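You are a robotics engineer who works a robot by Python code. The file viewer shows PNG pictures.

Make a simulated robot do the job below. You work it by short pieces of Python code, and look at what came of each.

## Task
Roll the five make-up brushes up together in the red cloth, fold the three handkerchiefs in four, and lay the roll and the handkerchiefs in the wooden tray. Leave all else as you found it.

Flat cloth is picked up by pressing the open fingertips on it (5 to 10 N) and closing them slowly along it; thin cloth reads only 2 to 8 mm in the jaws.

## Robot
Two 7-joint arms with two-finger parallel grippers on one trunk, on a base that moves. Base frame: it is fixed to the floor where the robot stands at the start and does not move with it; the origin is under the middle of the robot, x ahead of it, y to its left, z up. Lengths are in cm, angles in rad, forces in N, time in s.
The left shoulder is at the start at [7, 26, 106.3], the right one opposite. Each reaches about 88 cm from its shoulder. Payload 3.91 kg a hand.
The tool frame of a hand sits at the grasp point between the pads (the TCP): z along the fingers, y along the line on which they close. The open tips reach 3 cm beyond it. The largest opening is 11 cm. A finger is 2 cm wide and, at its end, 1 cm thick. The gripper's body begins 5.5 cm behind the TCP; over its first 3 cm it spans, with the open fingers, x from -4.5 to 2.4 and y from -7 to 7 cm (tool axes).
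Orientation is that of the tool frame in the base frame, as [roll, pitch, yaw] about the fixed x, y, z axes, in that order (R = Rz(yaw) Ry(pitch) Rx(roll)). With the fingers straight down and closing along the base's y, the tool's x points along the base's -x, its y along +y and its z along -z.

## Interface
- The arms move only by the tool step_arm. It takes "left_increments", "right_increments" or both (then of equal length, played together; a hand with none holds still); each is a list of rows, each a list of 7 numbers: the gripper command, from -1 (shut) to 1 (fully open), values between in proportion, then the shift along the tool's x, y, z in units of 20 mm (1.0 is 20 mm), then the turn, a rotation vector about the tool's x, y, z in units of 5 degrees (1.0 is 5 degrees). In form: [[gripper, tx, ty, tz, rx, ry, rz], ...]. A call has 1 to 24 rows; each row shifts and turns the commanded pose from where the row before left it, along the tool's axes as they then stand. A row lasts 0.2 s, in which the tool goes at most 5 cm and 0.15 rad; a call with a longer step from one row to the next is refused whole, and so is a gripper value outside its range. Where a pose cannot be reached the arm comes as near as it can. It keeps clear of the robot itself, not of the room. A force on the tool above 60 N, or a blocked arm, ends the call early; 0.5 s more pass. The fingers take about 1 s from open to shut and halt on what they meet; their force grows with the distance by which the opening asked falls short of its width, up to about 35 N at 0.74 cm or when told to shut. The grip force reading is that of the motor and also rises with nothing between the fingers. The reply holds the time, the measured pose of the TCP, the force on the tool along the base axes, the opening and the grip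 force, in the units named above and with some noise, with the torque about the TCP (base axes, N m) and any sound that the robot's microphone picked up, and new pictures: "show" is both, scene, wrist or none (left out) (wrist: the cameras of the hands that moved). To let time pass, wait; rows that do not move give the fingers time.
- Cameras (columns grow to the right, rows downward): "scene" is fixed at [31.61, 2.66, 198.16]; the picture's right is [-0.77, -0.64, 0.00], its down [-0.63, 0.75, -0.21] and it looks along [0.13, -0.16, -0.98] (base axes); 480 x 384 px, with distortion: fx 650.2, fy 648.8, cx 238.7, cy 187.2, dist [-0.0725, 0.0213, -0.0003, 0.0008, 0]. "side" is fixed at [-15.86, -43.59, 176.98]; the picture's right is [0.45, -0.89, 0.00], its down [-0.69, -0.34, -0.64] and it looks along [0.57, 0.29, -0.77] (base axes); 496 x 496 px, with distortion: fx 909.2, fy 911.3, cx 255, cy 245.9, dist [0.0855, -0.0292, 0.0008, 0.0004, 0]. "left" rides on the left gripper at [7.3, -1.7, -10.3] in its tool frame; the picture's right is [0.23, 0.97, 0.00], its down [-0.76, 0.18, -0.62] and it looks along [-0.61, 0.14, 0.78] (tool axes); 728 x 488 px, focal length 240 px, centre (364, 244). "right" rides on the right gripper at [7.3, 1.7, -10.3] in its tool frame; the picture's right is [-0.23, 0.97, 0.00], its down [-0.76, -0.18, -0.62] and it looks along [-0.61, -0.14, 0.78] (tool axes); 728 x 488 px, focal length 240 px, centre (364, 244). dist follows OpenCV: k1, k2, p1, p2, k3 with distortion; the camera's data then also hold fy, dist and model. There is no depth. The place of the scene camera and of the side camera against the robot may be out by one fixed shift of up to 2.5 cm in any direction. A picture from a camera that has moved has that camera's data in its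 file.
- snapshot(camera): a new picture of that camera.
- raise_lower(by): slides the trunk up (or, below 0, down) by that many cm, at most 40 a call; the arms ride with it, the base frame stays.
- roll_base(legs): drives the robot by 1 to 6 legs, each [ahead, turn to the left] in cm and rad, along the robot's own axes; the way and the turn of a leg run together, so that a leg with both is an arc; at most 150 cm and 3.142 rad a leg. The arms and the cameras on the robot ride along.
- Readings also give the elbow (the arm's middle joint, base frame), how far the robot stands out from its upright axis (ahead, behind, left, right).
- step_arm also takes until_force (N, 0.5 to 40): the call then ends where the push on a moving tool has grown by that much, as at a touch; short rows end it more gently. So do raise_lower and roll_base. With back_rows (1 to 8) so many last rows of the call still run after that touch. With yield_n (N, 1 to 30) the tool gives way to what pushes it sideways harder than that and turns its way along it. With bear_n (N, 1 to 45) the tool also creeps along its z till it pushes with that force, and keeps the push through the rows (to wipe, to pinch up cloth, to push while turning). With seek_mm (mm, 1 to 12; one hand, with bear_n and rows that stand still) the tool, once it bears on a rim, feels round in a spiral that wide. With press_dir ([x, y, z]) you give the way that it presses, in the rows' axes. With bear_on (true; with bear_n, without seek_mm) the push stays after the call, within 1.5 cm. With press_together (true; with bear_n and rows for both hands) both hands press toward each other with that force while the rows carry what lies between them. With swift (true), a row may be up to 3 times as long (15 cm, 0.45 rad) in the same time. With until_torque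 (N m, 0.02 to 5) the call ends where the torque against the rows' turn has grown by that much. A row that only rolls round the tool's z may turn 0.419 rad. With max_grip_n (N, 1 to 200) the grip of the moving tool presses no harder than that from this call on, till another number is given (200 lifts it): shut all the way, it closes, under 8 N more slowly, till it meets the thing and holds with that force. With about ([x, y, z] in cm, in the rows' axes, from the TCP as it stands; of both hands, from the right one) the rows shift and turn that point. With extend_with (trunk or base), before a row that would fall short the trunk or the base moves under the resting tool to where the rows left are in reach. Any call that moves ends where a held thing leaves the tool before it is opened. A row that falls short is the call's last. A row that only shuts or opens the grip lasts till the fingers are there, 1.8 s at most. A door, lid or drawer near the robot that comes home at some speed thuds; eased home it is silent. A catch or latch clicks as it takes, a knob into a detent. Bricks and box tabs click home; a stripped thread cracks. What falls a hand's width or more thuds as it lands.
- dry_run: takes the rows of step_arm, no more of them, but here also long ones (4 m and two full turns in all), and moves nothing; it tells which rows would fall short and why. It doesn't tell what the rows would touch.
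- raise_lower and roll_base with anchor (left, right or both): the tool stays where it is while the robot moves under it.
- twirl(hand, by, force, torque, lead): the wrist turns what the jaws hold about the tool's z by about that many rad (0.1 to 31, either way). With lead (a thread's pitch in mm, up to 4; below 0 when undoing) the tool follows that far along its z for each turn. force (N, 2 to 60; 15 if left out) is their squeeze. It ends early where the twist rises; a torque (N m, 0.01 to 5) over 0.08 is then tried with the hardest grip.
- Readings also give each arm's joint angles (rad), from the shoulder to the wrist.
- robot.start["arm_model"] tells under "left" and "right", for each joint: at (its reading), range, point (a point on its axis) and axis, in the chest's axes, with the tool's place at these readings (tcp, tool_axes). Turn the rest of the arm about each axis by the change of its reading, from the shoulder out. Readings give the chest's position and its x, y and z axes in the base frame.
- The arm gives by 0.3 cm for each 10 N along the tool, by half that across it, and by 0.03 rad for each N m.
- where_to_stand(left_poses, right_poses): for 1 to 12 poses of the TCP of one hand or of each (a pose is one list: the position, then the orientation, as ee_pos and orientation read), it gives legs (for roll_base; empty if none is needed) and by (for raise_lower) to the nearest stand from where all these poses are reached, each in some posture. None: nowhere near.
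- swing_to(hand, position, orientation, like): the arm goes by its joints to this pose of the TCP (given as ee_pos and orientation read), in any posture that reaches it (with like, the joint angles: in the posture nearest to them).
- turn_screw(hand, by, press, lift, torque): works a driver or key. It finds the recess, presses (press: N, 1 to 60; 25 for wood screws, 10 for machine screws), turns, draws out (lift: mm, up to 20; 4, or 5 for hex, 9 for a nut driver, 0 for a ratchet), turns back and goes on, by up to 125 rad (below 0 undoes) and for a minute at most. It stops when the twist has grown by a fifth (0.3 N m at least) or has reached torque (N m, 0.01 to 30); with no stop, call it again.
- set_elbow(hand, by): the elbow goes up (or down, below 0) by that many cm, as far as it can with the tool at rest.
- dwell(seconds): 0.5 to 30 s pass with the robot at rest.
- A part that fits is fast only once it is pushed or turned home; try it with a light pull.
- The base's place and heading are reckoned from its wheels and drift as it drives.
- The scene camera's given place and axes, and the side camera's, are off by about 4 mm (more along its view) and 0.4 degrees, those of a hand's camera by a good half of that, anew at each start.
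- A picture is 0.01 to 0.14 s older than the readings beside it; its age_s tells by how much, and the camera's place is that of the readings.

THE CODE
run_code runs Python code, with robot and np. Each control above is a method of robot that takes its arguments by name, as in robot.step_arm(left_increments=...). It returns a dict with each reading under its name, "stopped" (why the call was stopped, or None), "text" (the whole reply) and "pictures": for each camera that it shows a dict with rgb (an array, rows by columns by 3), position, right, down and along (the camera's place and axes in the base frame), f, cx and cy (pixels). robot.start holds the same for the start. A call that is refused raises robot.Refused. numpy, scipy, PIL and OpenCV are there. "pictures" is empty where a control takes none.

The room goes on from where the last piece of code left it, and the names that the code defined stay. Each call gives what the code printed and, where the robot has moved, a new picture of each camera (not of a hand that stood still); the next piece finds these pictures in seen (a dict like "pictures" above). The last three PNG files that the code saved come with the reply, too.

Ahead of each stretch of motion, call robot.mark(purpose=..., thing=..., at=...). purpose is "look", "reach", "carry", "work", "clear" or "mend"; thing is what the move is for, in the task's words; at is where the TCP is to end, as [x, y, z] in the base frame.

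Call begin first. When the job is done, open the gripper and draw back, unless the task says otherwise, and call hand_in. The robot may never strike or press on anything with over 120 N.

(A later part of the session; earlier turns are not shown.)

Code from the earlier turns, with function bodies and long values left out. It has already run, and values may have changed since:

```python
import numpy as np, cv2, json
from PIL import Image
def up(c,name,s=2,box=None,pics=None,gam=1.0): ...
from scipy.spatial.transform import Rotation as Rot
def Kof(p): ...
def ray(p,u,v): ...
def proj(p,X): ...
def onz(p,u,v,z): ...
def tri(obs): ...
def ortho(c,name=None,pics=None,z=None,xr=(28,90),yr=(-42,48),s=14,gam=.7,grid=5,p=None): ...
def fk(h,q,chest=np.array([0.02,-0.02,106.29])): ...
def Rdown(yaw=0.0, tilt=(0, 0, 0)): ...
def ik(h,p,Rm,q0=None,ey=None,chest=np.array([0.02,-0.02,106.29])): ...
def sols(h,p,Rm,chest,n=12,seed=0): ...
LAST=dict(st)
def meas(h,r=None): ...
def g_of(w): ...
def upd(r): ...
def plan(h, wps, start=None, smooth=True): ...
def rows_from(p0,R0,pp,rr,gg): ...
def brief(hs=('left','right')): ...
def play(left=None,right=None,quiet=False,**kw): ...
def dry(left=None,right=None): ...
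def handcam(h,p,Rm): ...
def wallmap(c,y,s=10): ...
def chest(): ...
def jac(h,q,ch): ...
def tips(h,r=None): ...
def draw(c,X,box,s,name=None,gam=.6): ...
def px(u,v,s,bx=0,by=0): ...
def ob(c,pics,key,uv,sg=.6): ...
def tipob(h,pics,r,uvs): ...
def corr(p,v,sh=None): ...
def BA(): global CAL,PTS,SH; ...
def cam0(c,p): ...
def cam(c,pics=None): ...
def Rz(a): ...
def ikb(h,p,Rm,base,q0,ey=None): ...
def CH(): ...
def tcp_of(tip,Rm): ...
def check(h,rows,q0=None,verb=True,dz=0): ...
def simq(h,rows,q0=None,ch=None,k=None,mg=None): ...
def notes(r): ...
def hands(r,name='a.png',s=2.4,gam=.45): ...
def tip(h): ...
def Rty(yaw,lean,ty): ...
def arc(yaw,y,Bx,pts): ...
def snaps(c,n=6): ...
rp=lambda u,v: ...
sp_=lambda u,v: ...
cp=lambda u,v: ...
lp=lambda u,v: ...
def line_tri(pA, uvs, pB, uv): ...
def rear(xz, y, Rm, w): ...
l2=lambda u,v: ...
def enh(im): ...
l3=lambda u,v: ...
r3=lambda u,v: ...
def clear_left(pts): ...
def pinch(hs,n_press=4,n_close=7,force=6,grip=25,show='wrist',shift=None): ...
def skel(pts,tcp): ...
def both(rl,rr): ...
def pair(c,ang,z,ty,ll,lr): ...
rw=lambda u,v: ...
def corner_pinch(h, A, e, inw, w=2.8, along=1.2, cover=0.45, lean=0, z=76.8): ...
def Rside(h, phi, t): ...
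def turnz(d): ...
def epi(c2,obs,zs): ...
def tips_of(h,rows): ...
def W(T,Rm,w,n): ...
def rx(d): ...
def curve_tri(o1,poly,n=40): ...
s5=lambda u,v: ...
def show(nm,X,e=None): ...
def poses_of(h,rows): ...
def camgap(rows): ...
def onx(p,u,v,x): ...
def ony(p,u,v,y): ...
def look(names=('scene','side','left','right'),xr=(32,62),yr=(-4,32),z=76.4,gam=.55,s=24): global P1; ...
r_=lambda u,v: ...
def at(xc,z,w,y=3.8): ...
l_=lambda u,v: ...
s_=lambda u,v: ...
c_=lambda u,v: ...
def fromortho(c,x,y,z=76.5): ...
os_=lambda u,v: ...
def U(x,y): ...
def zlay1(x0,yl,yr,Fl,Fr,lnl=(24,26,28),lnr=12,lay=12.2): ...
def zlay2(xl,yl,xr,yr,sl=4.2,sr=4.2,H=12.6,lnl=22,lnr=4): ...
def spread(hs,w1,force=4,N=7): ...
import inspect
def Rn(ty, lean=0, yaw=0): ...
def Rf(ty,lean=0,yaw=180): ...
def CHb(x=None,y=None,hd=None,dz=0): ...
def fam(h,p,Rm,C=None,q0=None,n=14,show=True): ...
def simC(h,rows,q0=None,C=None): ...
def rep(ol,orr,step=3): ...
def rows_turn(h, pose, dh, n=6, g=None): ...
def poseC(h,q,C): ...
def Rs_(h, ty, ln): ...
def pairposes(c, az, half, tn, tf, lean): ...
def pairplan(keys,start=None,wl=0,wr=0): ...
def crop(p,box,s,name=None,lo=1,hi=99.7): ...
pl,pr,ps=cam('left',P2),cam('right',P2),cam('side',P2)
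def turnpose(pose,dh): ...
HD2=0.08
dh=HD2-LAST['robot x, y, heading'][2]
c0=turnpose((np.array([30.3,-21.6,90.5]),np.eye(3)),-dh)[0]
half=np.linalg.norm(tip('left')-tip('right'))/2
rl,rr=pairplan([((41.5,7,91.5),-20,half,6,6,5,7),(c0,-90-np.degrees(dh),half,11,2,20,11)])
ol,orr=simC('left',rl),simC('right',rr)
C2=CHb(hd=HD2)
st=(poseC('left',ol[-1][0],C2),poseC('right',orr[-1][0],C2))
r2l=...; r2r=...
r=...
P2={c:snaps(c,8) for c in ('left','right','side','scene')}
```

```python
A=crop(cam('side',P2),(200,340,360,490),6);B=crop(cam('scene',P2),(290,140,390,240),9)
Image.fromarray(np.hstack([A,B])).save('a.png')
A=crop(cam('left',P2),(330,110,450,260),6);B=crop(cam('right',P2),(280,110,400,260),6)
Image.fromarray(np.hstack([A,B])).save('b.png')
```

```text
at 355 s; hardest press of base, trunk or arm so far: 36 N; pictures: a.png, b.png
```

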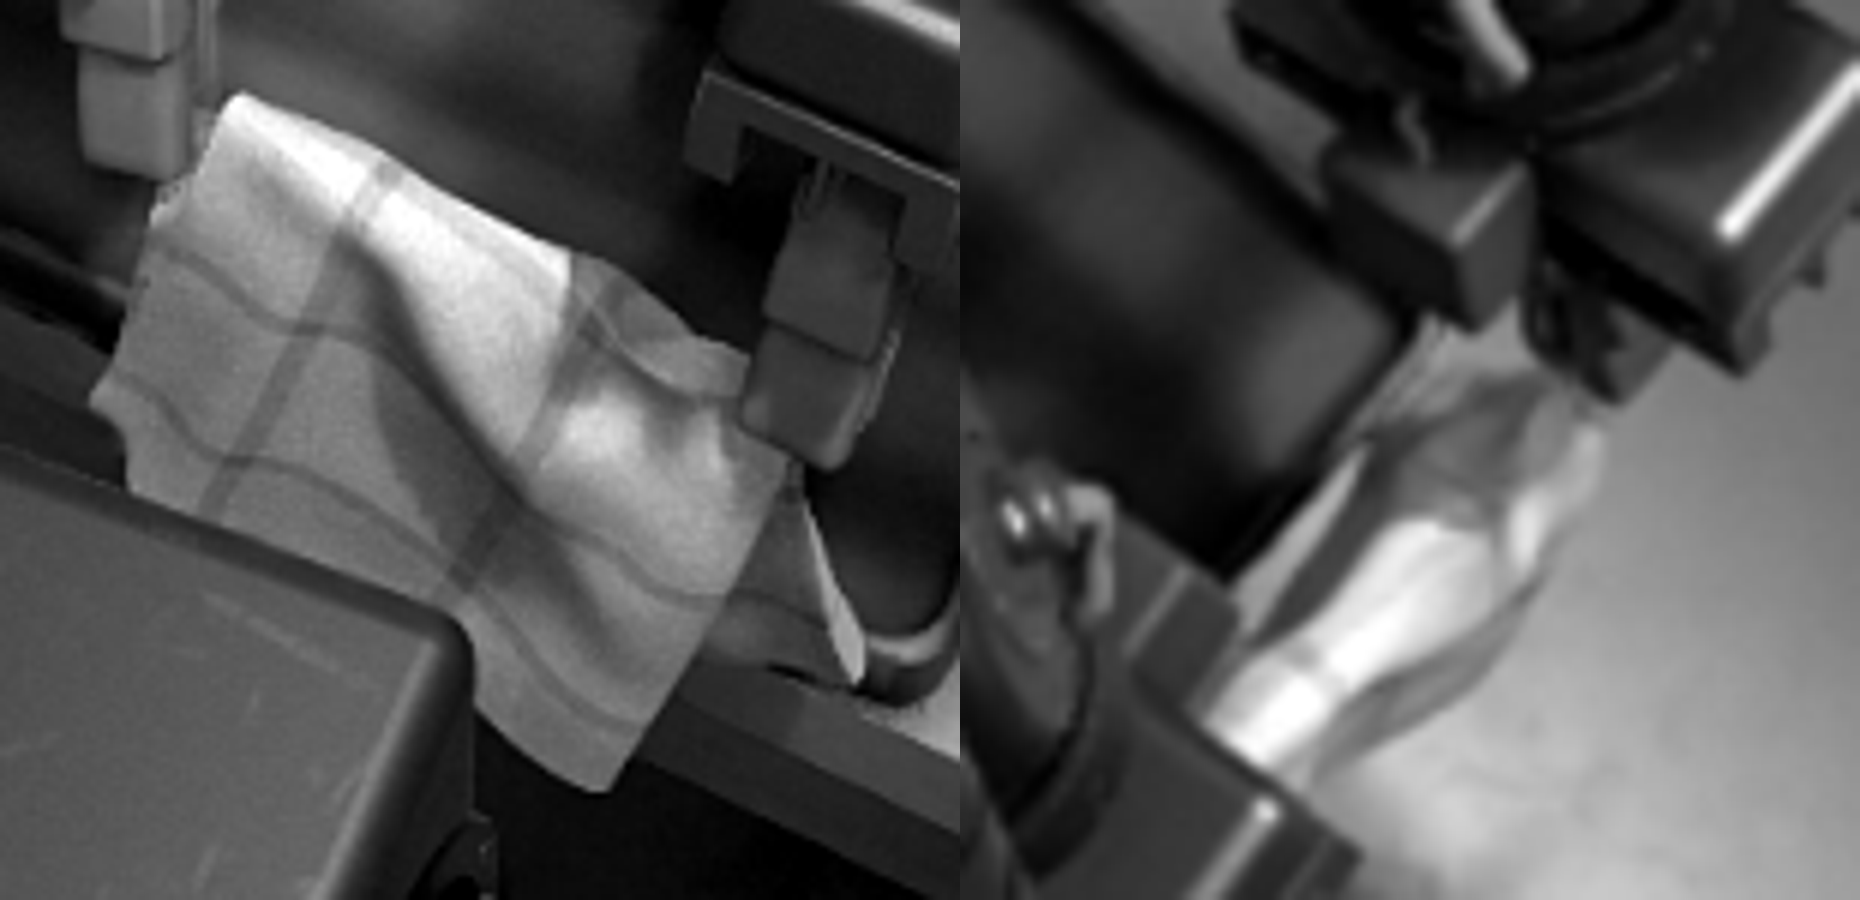

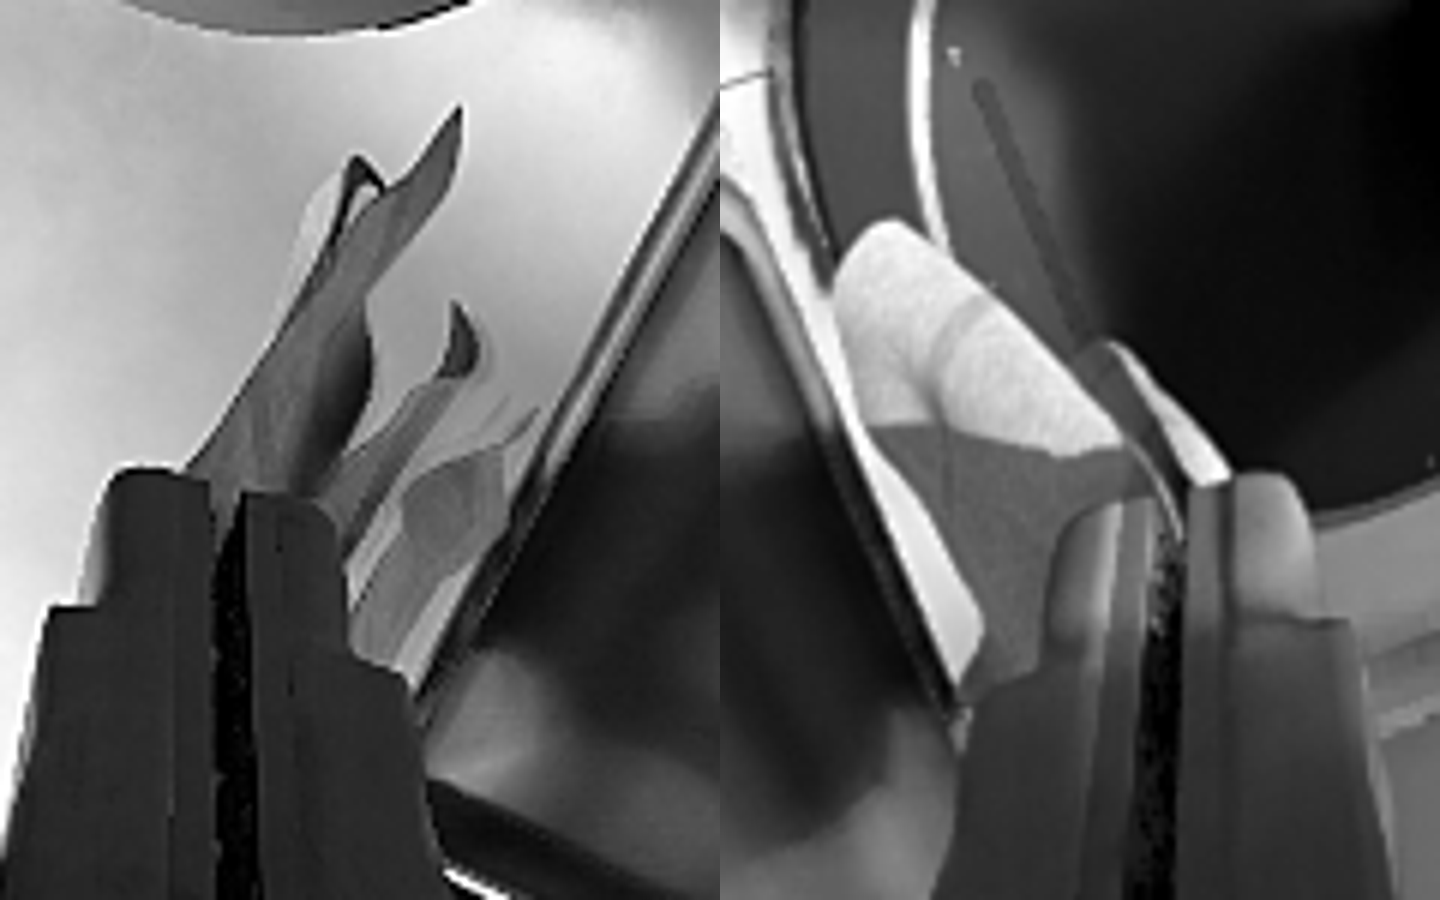

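```python
pl,pr,ps=cam('left',P2),cam('right',P2),cam('side',P2)
print('lead fold corner',tri([(ps,200+857/6,340+682/6),(pr,280+160/6,110+222/6)]))
print('trail fold corner',tri([(ps,200+600/6,340+792/6),(pr,280+390/6,110+340/6)]))
print('trail top corner',tri([(ps,200+92/6,340+402/6),(pl,330+357/6,110+155/6)]))
print('check tips',proj(ps,np.array([tip('left'),tip('right')]))*6-np.array([1200,2040]))
for z in (77,78,79,80,81):print(z,onz(pl,330+460/6,110+105/6,z),onz(pl,330+455/6,110+302/6,z),onz(pl,330+538/6,110+408/6,z))
```

```text
lead fold corner (array([ 31.29, -29.67,  80.18]), [0.13, 0.13])
trail fold corner (array([ 28.03, -25.81,  77.94]), [0.11, 0.11])
trail top corner (array([ 28.98, -14.27,  82.22]), [0.05, 0.05])
check tips [[141.19 146.47]
 [789.98 416.72]]
77 [ 29.4 -15.1  77. ] [ 30.55 -18.3   77.  ] [ 32.75 -19.57  77.  ]
78 [ 29.53 -14.72  78.  ] [ 30.63 -17.79  78.  ] [ 32.74 -19.01  78.  ]
79 [ 29.65 -14.33  79.  ] [ 30.71 -17.27  79.  ] [ 32.73 -18.44  79.  ]
80 [ 29.78 -13.95  80.  ] [ 30.79 -16.76  80.  ] [ 32.73 -17.88  80.  ]
81 [ 29.9  -13.56  81.  ] [ 30.87 -16.25  81.  ] [ 32.72 -17.32  81.  ]
at 355 s; hardest press of base, trunk or arm so far: 36 N; pictures: none, as the robot has not moved
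```

```python
def pair2(keys,wl=0,wr=0,start=None):
    # keys: (left tip, right tip, tn, tf, lean, rows)
    L=[];R_=[]
    for a,b,tn,tf,lean,n in keys:
        a=np.array(a,float);b=np.array(b,float);az=np.degrees(np.arctan2(b[1]-a[1],b[0]-a[0]));Z=Rot.from_euler('z',az,degrees=True).as_matrix()
        L.append(W(a,Z@Rn(tn,lean,0),wl,n));R_.append(W(b,Z@Rf(tf,lean,180),wr,n))
    return plan('left',L,start=start and start[0]),plan('right',R_,start=start and start[1])
keys=[((29.6,-14.7,87.2),(29.7,-27.7,87.0),11,2,23,4),
      ((37.6,-14.7,86.2),(36.4,-27.6,85.8),10,2,28,7),
      ((42.2,-14.8,84.2),(40.3,-27.6,83.5),9,3,32,4),
      ((47.2,-14.9,81.2),(45.3,-27.6,79.6),8,4,36,7)]
rl,rr=pair2(keys)
print(both(rl,rr));rep(simC('left',rl),simC('right',rr),5)
p,Rm=poses_of('right',rr)[-1];print('right cam',p+Rm@np.array([7.3,1.7,-10.3]),'body corner',[np.round(p+Rm@np.array([a,b,-5.5]),1) for a in(-4.5,2.4) for b in(-7,7)])
p,Rm=poses_of('left',rl)[-1];print('left body corner',[np.round(p+Rm@np.array([a,b,-5.5]),1) for a in(-4.5,2.4) for b in(-7,7)])
```

```text
left: end elbow [ 39.6    1.83 112.29] q [ 2.04 -0.37 -2.38  1.06 -0.84  1.47  1.38] err 0.00 elbow ymax/xmax 16.7/40.3 gaps wall/dryer [18.25  6.7 ]
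right: end elbow [ 43.98 -49.27 112.41] q [ 2.02  0.47 -2.13  1.74 -1.16  0.97  1.47] err 0.00 elbow ymax/xmax -49.3/44.0
arm-arm min 15.0 end 15.0
dry: every row is in reach
True
0 [ 2.13  0.06 -1.55  2.01 -0.94  0.75  2.22] [ 39.  17. 119.] 0.0 | [ 2.32  0.64 -1.74  2.43 -1.03  0.93  2.09] [ 36. -55. 120.] 0.0 15.3
5 [ 2.05  0.05 -1.61  1.98 -0.93  0.74  2.15] [ 40.  16. 116.] 0.0 | [ 2.22  0.62 -1.8   2.42 -1.01  0.84  2.08] [ 38. -54. 118.] 0.0 15.2
10 [ 2.09 -0.04 -1.81  1.66 -0.98  0.96  1.78] [ 40.  13. 117.] 0.0 | [ 2.18  0.59 -1.91  2.18 -1.12  0.88  1.85] [ 40. -54. 117.] 0.0 15.0
15 [ 2.09 -0.21 -2.1   1.33 -0.96  1.23  1.48] [ 40.   7. 115.] 0.0 | [ 2.09  0.55 -2.02  1.96 -1.15  0.91  1.67] [ 42. -52. 114.] 0.0 15.0
20 [ 2.04 -0.36 -2.35  1.07 -0.86  1.45  1.38] [ 40.   2. 113.] 0.0 | [ 2.02  0.48 -2.13  1.75 -1.16  0.95  1.49] [ 44. -49. 113.] 0.0 15.0
21 [ 2.04 -0.37 -2.38  1.06 -0.84  1.47  1.38] [ 40.   2. 112.] 0.0 | [ 2.02  0.47 -2.13  1.74 -1.16  0.97  1.47] [ 44. -49. 112.] 0.0 15.0
right cam [ 50.14 -36.63  90.92] body corner [array([ 56.6, -25.3,  82.6]), array([ 45.4, -23.7,  90.8]), array([ 55.3, -32.1,  82.2]), array([ 44.1, -30.4,  90.4])]
left body corner [array([ 46.4, -18.1,  92.6]), array([ 57.6, -19.8,  84.4]), array([ 46.8, -11.2,  91.9]), array([ 58. , -12.9,  83.6])]
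at 355 s; hardest press of base, trunk or arm so far: 36 N; pictures: scene, side
```

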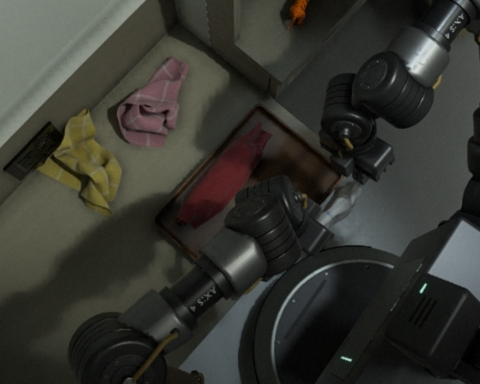

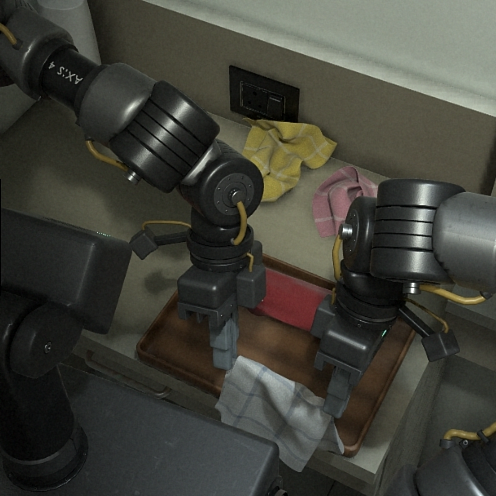

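```python
keys=[((29.6,-14.7,87.2),(29.7,-27.7,87.0),11,2,23,4),
      ((37.6,-14.7,86.2),(36.4,-27.6,85.8),10,2,27,7),
      ((42.2,-14.8,84.2),(40.3,-27.6,83.5),10,2,30,4),
      ((46.2,-14.8,81.7),(44.3,-27.6,80.3),10,2,33,6)]
rl,rr=pair2(keys)
if both(rl,rr): play(rl,rr,max_grip_n=30)
look(xr=(30,56),yr=(-34,-4),z=77.2,s=28)
```

```text
left: end elbow [ 40.14   4.91 113.52] q [ 2.05 -0.27 -2.22  1.18 -0.91  1.31  1.4 ] err 0.00 elbow ymax/xmax 16.7/40.2 gaps wall/dryer [18.25  6.7 ]
right: end elbow [ 43.47 -49.52 113.38] q [ 2.05  0.48 -2.1   1.81 -1.17  0.91  1.53] err 0.00 elbow ymax/xmax -49.5/43.5
arm-arm min 15.0 end 15.1
dry: every row is in reach
left pos [ 47.87 -14.56  84.19] F [ 0.4 -0.4 -0.6] w 0.17 gf 35.1 elb [ 40.2   4.8 113.3] q [ 2.04 -0.27 -2.2   1.17 -0.96  1.29  1.37]
right pos [ 45.91 -27.92  82.83] F [ 0.7  0.5 -0.4] w 0.17 gf 35.3 elb [ 43.6 -49.7 112.9] q [ 2.03  0.48 -2.07  1.81 -1.2   0.9   1.52]
at 360 s; hardest press of base, trunk or arm so far: 36 N; pictures: scene, right, left, side, g1.png, g2.png, g3.png
```

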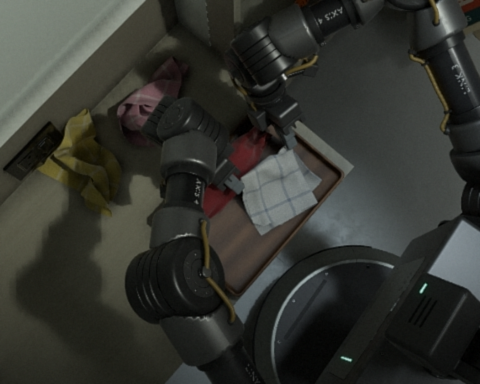

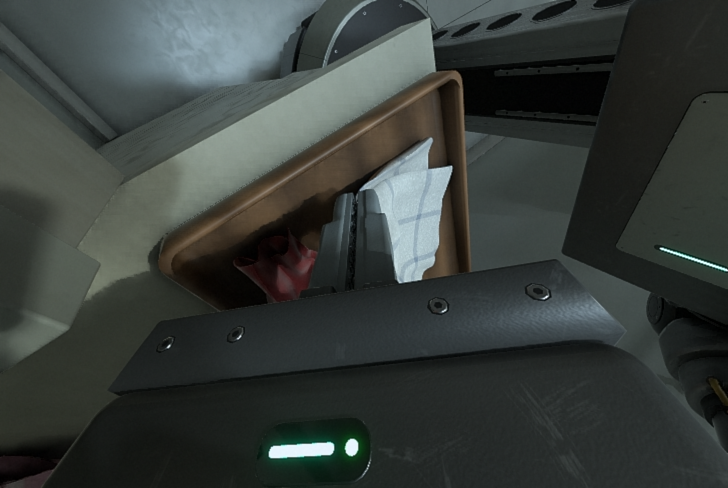

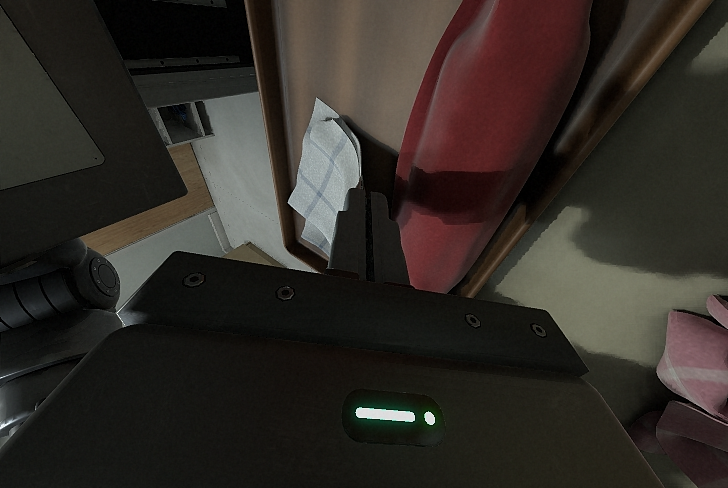

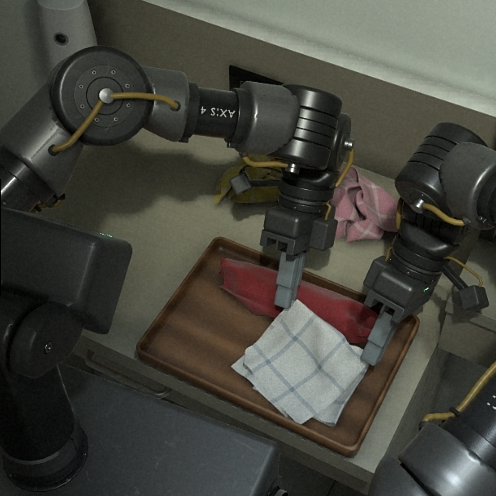

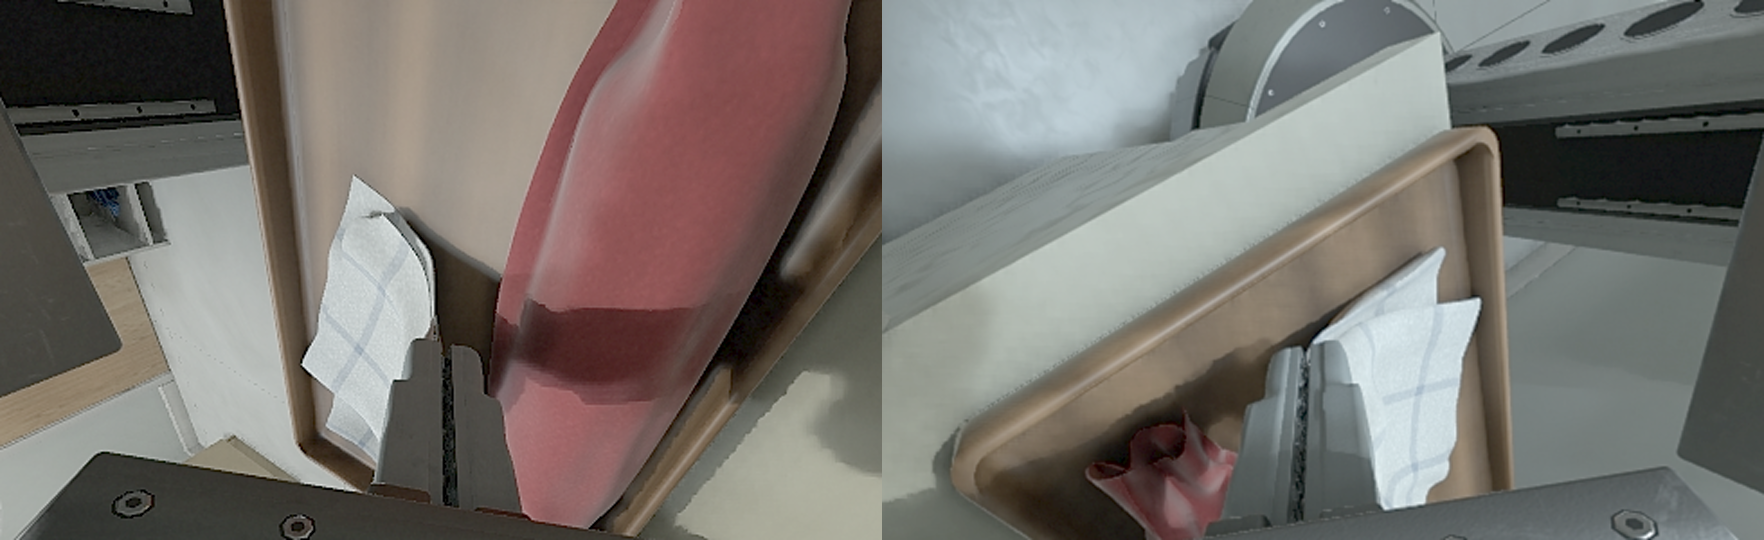

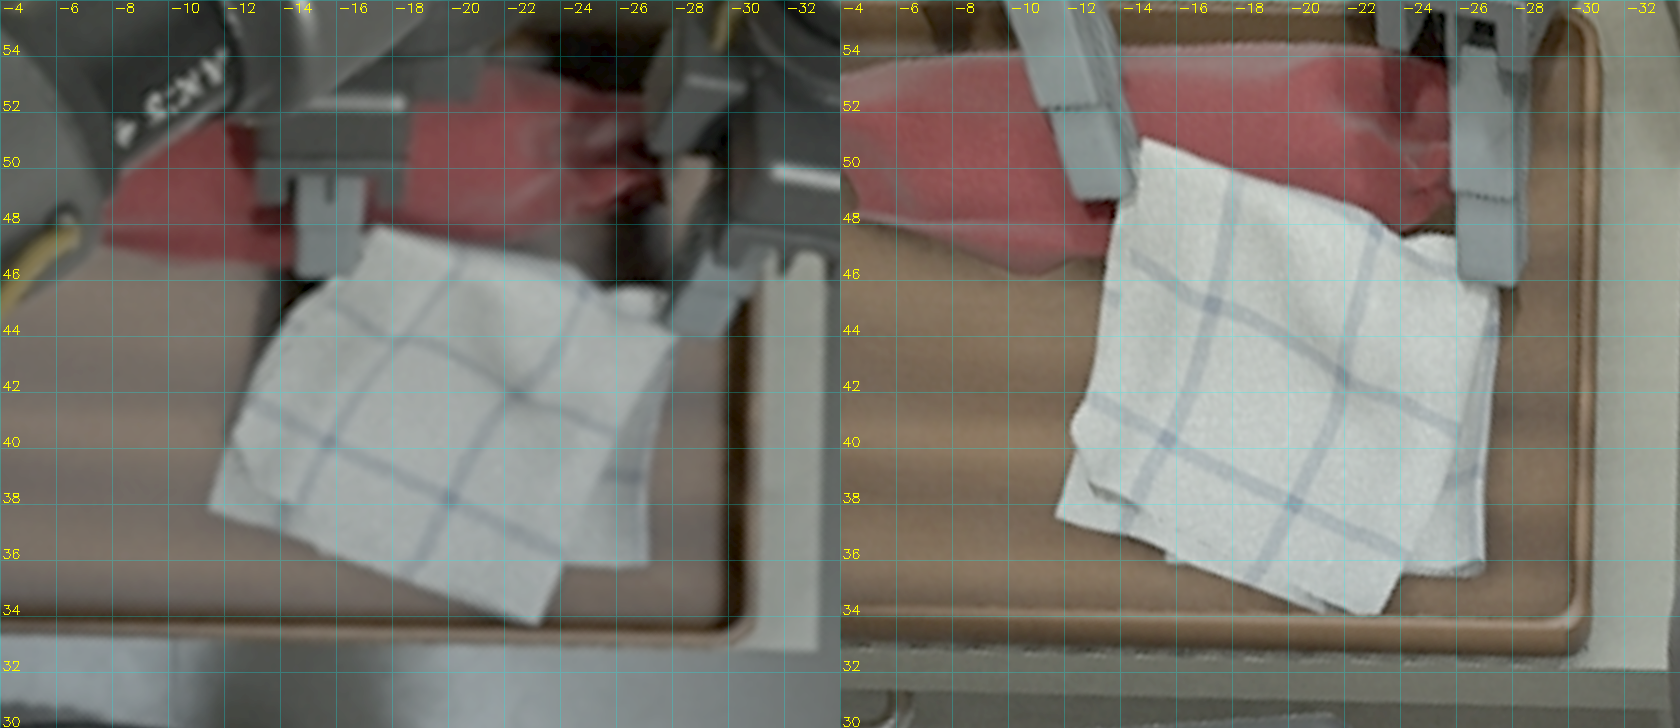

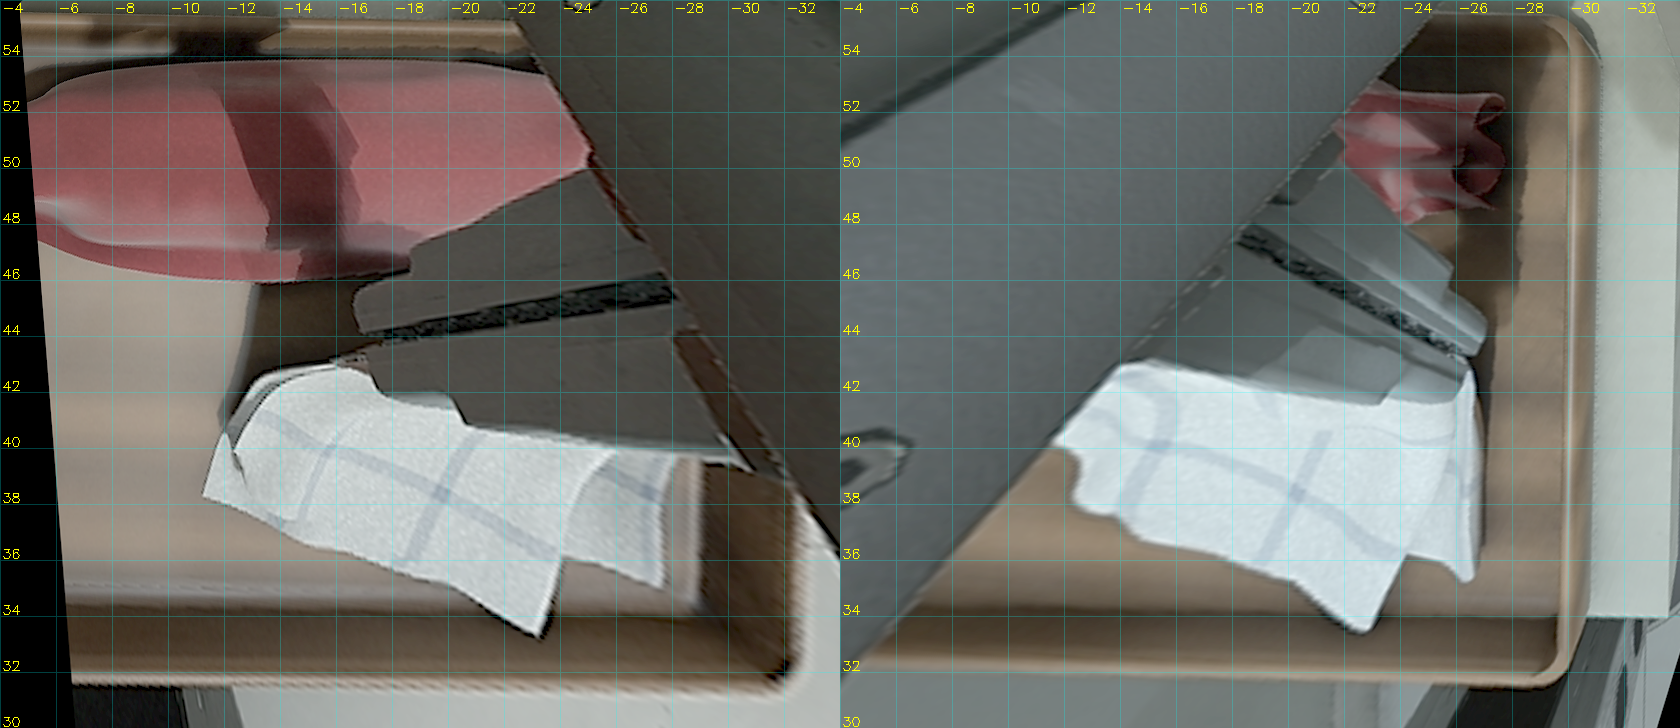

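```python
rl,rr=pair2([((47.4,-14.9,81.0),(45.6,-27.7,79.4),10,2,35,4)])
ok=both(rl,rr)
if ok:
    play(rl,rr,max_grip_n=30)
    robot.mark(purpose='clear',thing='white handkerchief',at=[51,-14.5,87])
    R_={}
    for h in('left','right'):
        p,Rm=meas(h);T=tip(h);back=-np.sign(Rm[0,1])*Rm[:,1]
        R_[h]=plan(h,[W(T+back*0.8,Rm,1.8,4),W(T+back*0.8-Rm[:,2]*1.6+[0.8,0,0],Rm,2.2,3),W(T+back*0.8-Rm[:,2]*3.6+[0.3,0,0.6],Rm,2.6,3)])
    if both(R_['left'],R_['right']): play(R_['left'],R_['right'])
look(xr=(30,56),yr=(-34,-4),z=77.2,s=28)
```

```text
left: end elbow [ 40.13   3.   112.04] q [ 2.02 -0.33 -2.31  1.07 -0.91  1.41  1.35] err 0.00 elbow ymax/xmax 4.4/40.2 gaps wall/dryer [23.84 18.8 ]
right: end elbow [ 44.34 -48.21 112.5 ] q [ 2.01  0.44 -2.13  1.72 -1.21  0.95  1.43] err 0.00 elbow ymax/xmax -48.2/44.3
arm-arm min 15.0 end 15.0
dry: every row is in reach
left pos [ 49.13 -14.65  83.39] F [ 0.6 -1.3 -0.8] w 0.17 gf 34.6 elb [ 40.2   3.  112. ] q [ 2.02 -0.33 -2.31  1.06 -0.92  1.41  1.34]
right pos [ 47.26 -28.08  81.82] F [ 0.7  1.1 -0.4] w 0.17 gf 34.3 elb [ 44.4 -48.4 112.2] q [ 2.01  0.45 -2.12  1.72 -1.22  0.95  1.43]
left: end elbow [ 39.07   2.23 113.89] q [ 2.09 -0.36 -2.42  1.   -0.78  1.57  1.4 ] err 0.00 elbow ymax/xmax 3.6/40.2 gaps wall/dryer [24.12 19.56]
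right: end elbow [ 43.38 -46.48 115.74] q [ 2.11  0.39 -2.21  1.63 -1.24  1.08  1.33] err 0.00 elbow ymax/xmax -46.5/44.4
arm-arm min 15.1 end 15.8
dry: every row is in reach
left pos [ 50.92 -14.19  87.34] F [ 0.9  0.1 -0.3] w 2.64 gf 0.0 elb [ 39.1   2.3 113.9] q [ 2.08 -0.35 -2.42  1.   -0.76  1.57  1.42]
right pos [ 48.98 -28.41  85.83] F [ 0.4  0.1 -1.1] w 2.64 gf 0.1 elb [ 43.6 -46.4 115.5] q [ 2.1   0.39 -2.2   1.62 -1.27  1.08  1.32]
at 363 s; hardest press of base, trunk or arm so far: 36 N; pictures: scene, right, left, side, g1.png, g2.png, g3.png
```

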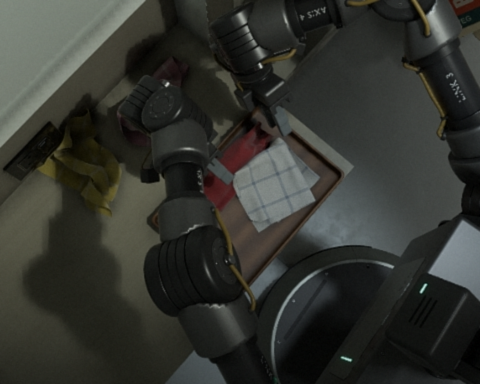

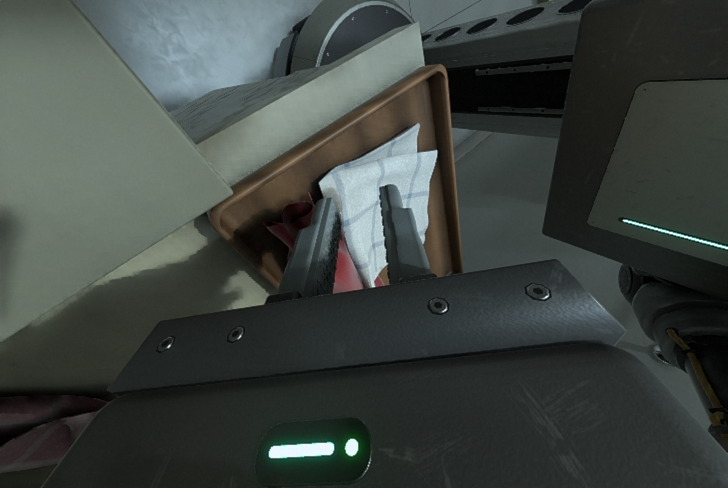

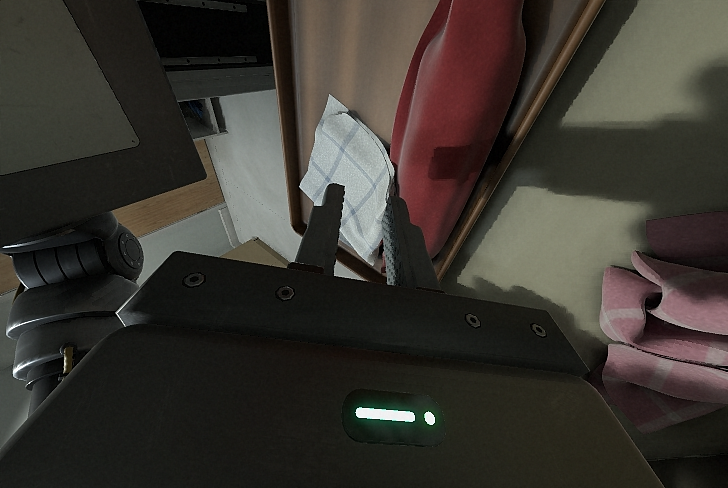

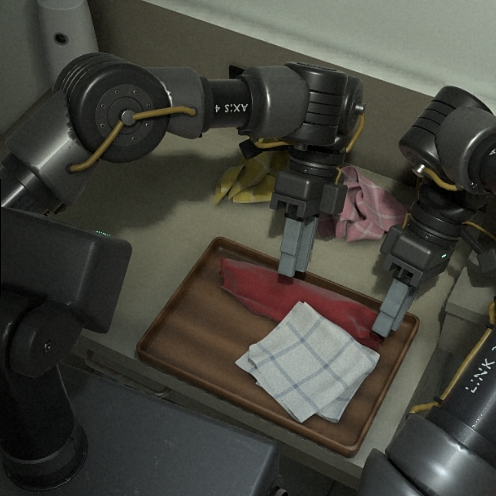

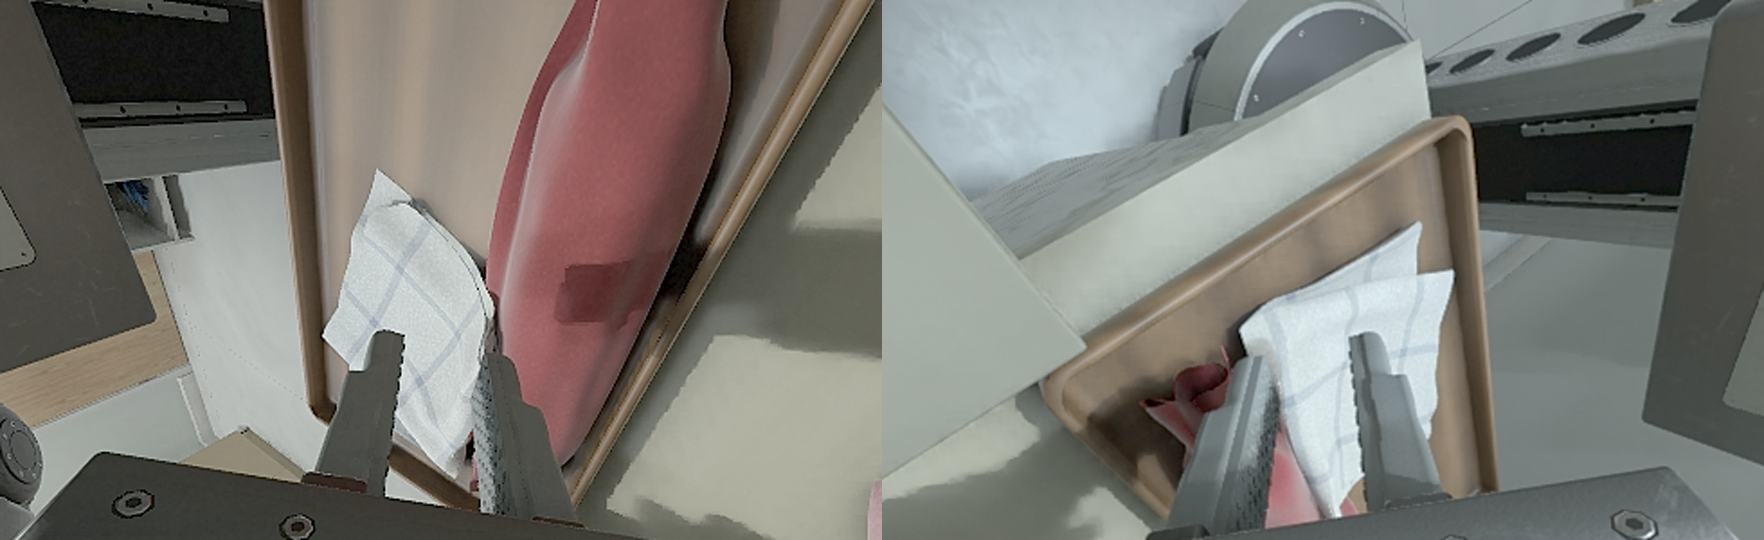

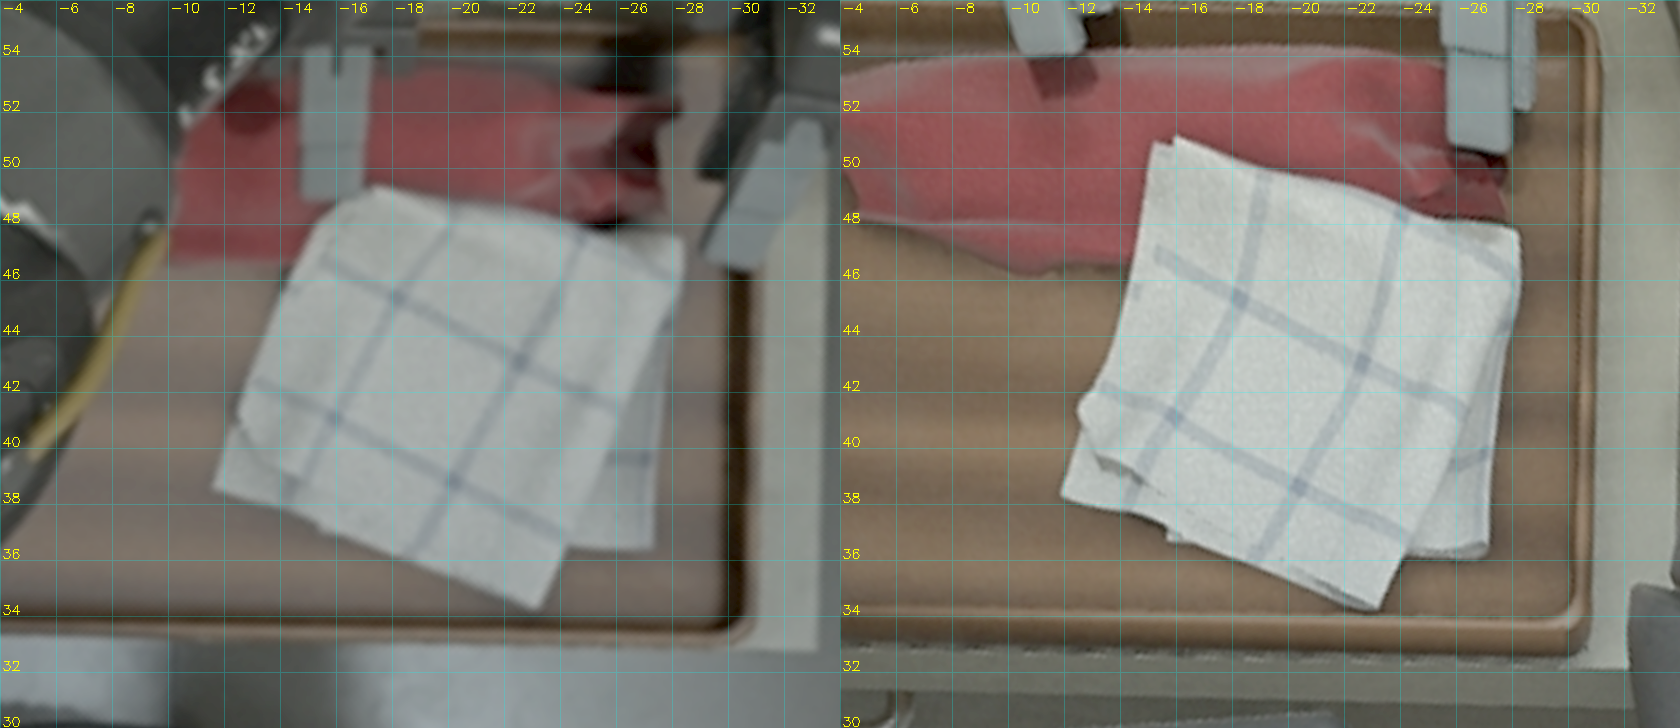

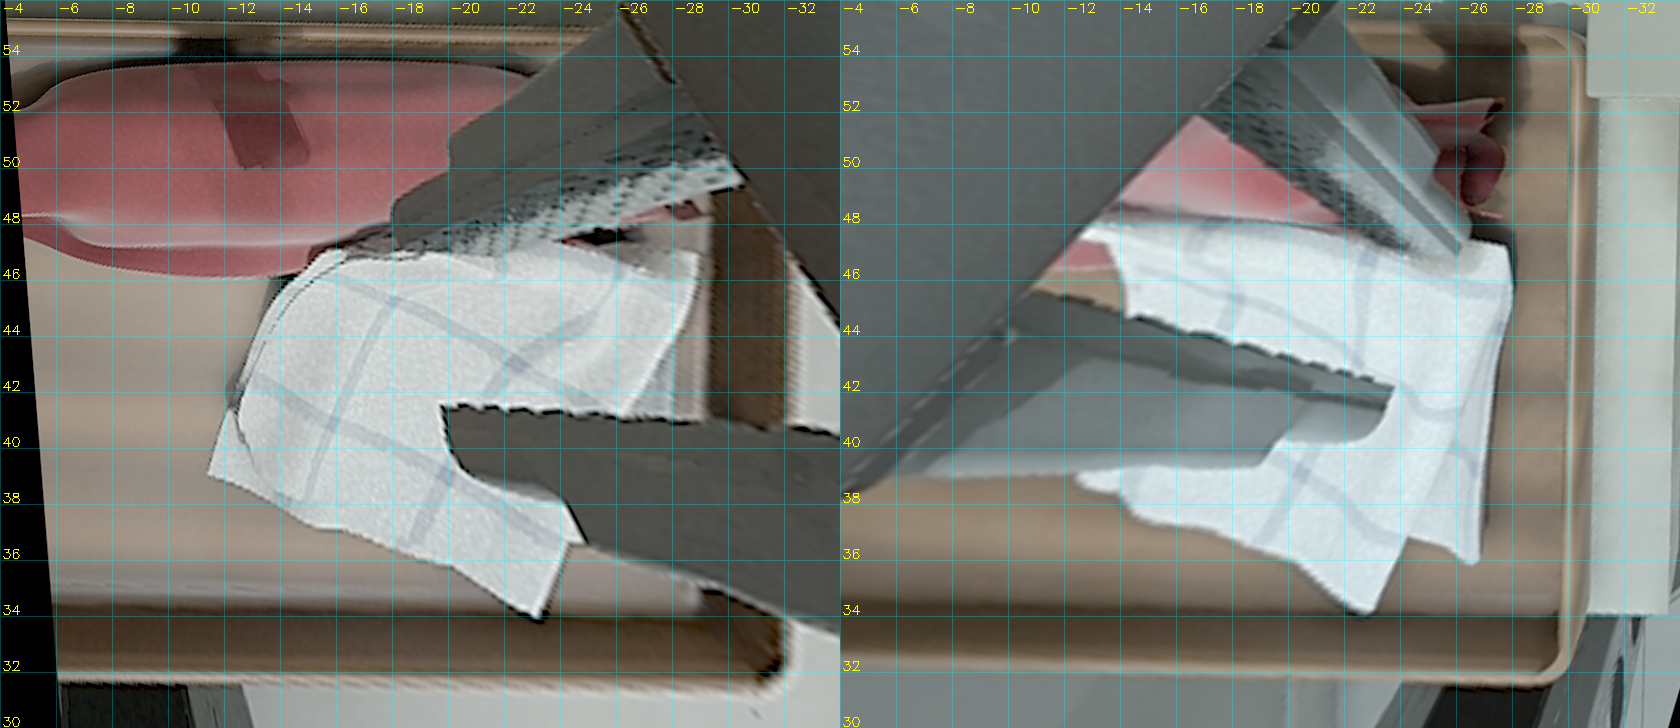

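```python
D=np.array([38.7,-11.6,80.2]);e=np.array([np.cos(np.radians(-19)),np.sin(np.radians(-19)),0]);n_=np.array([-e[1],e[0],0])
TL=D+e*2.2+n_*0.4;RL=Rdown(-109);TR=np.array([36.1,-27.7,80.2]);RR=Rdown(88)
robot.mark(purpose='reach',thing='white handkerchief (its askew upper half)',at=[float(TL[0]),float(TL[1]),80.0])
rl=plan('left',[W((44,-12.6,83.5),Rty(-104,4,12),3.15,5),W(TL,RL,3.15,5)])
rr=plan('right',[W((41,-27.8,83),Rty(86,-1,13),1.2,5),W(TR,RR,0.15,5)])
if both(rl,rr): play(rl,rr)
P2={c:snaps(c,8) for c in ('left','right')}
Image.fromarray(np.hstack([crop(cam('left',P2),(240,100,500,290),4),crop(cam('right',P2),(250,100,470,290),4)])).save('a.png')
Image.fromarray(np.hstack([ortho('left',None,P2,z=77.0,xr=(32,52),yr=(-24,-7),s=50,grid=1,gam=.7),ortho('right',None,P2,z=77.0,xr=(32,52),yr=(-32,-15),s=50,grid=1,gam=.9)])).save('c.png')
print(tip('left'),tip('right'))
```

```text
left: end elbow [ 36.32   9.23 121.82] q [ 2.27 -0.14 -2.01  1.94 -0.83  0.46  1.69] err 0.00 elbow ymax/xmax 9.2/38.5 gaps wall/dryer [22.28 14.75]
right: end elbow [ 40.49 -49.17 119.14] q [ 2.22  0.47 -1.92  2.51 -1.09  0.31  2.13] err 1.64 elbow ymax/xmax -47.5/42.9
arm-arm min 13.6 end 15.5
dry: right hand would fall short: row 10 (row 10: joint 3, 4 at its end (1 is at the shoulder); short by 0.4 cm and 0.035 rad; the last pose is in reach with the trunk moved by -5.0 cm; with extend_with the robot looks for a place from which the rows are in reach)
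[ 49.16 -14.46  84.93] [ 47.27 -28.05  83.39]
at 363 s; hardest press of base, trunk or arm so far: 36 N; pictures: scene, side, a.png, c.png
```

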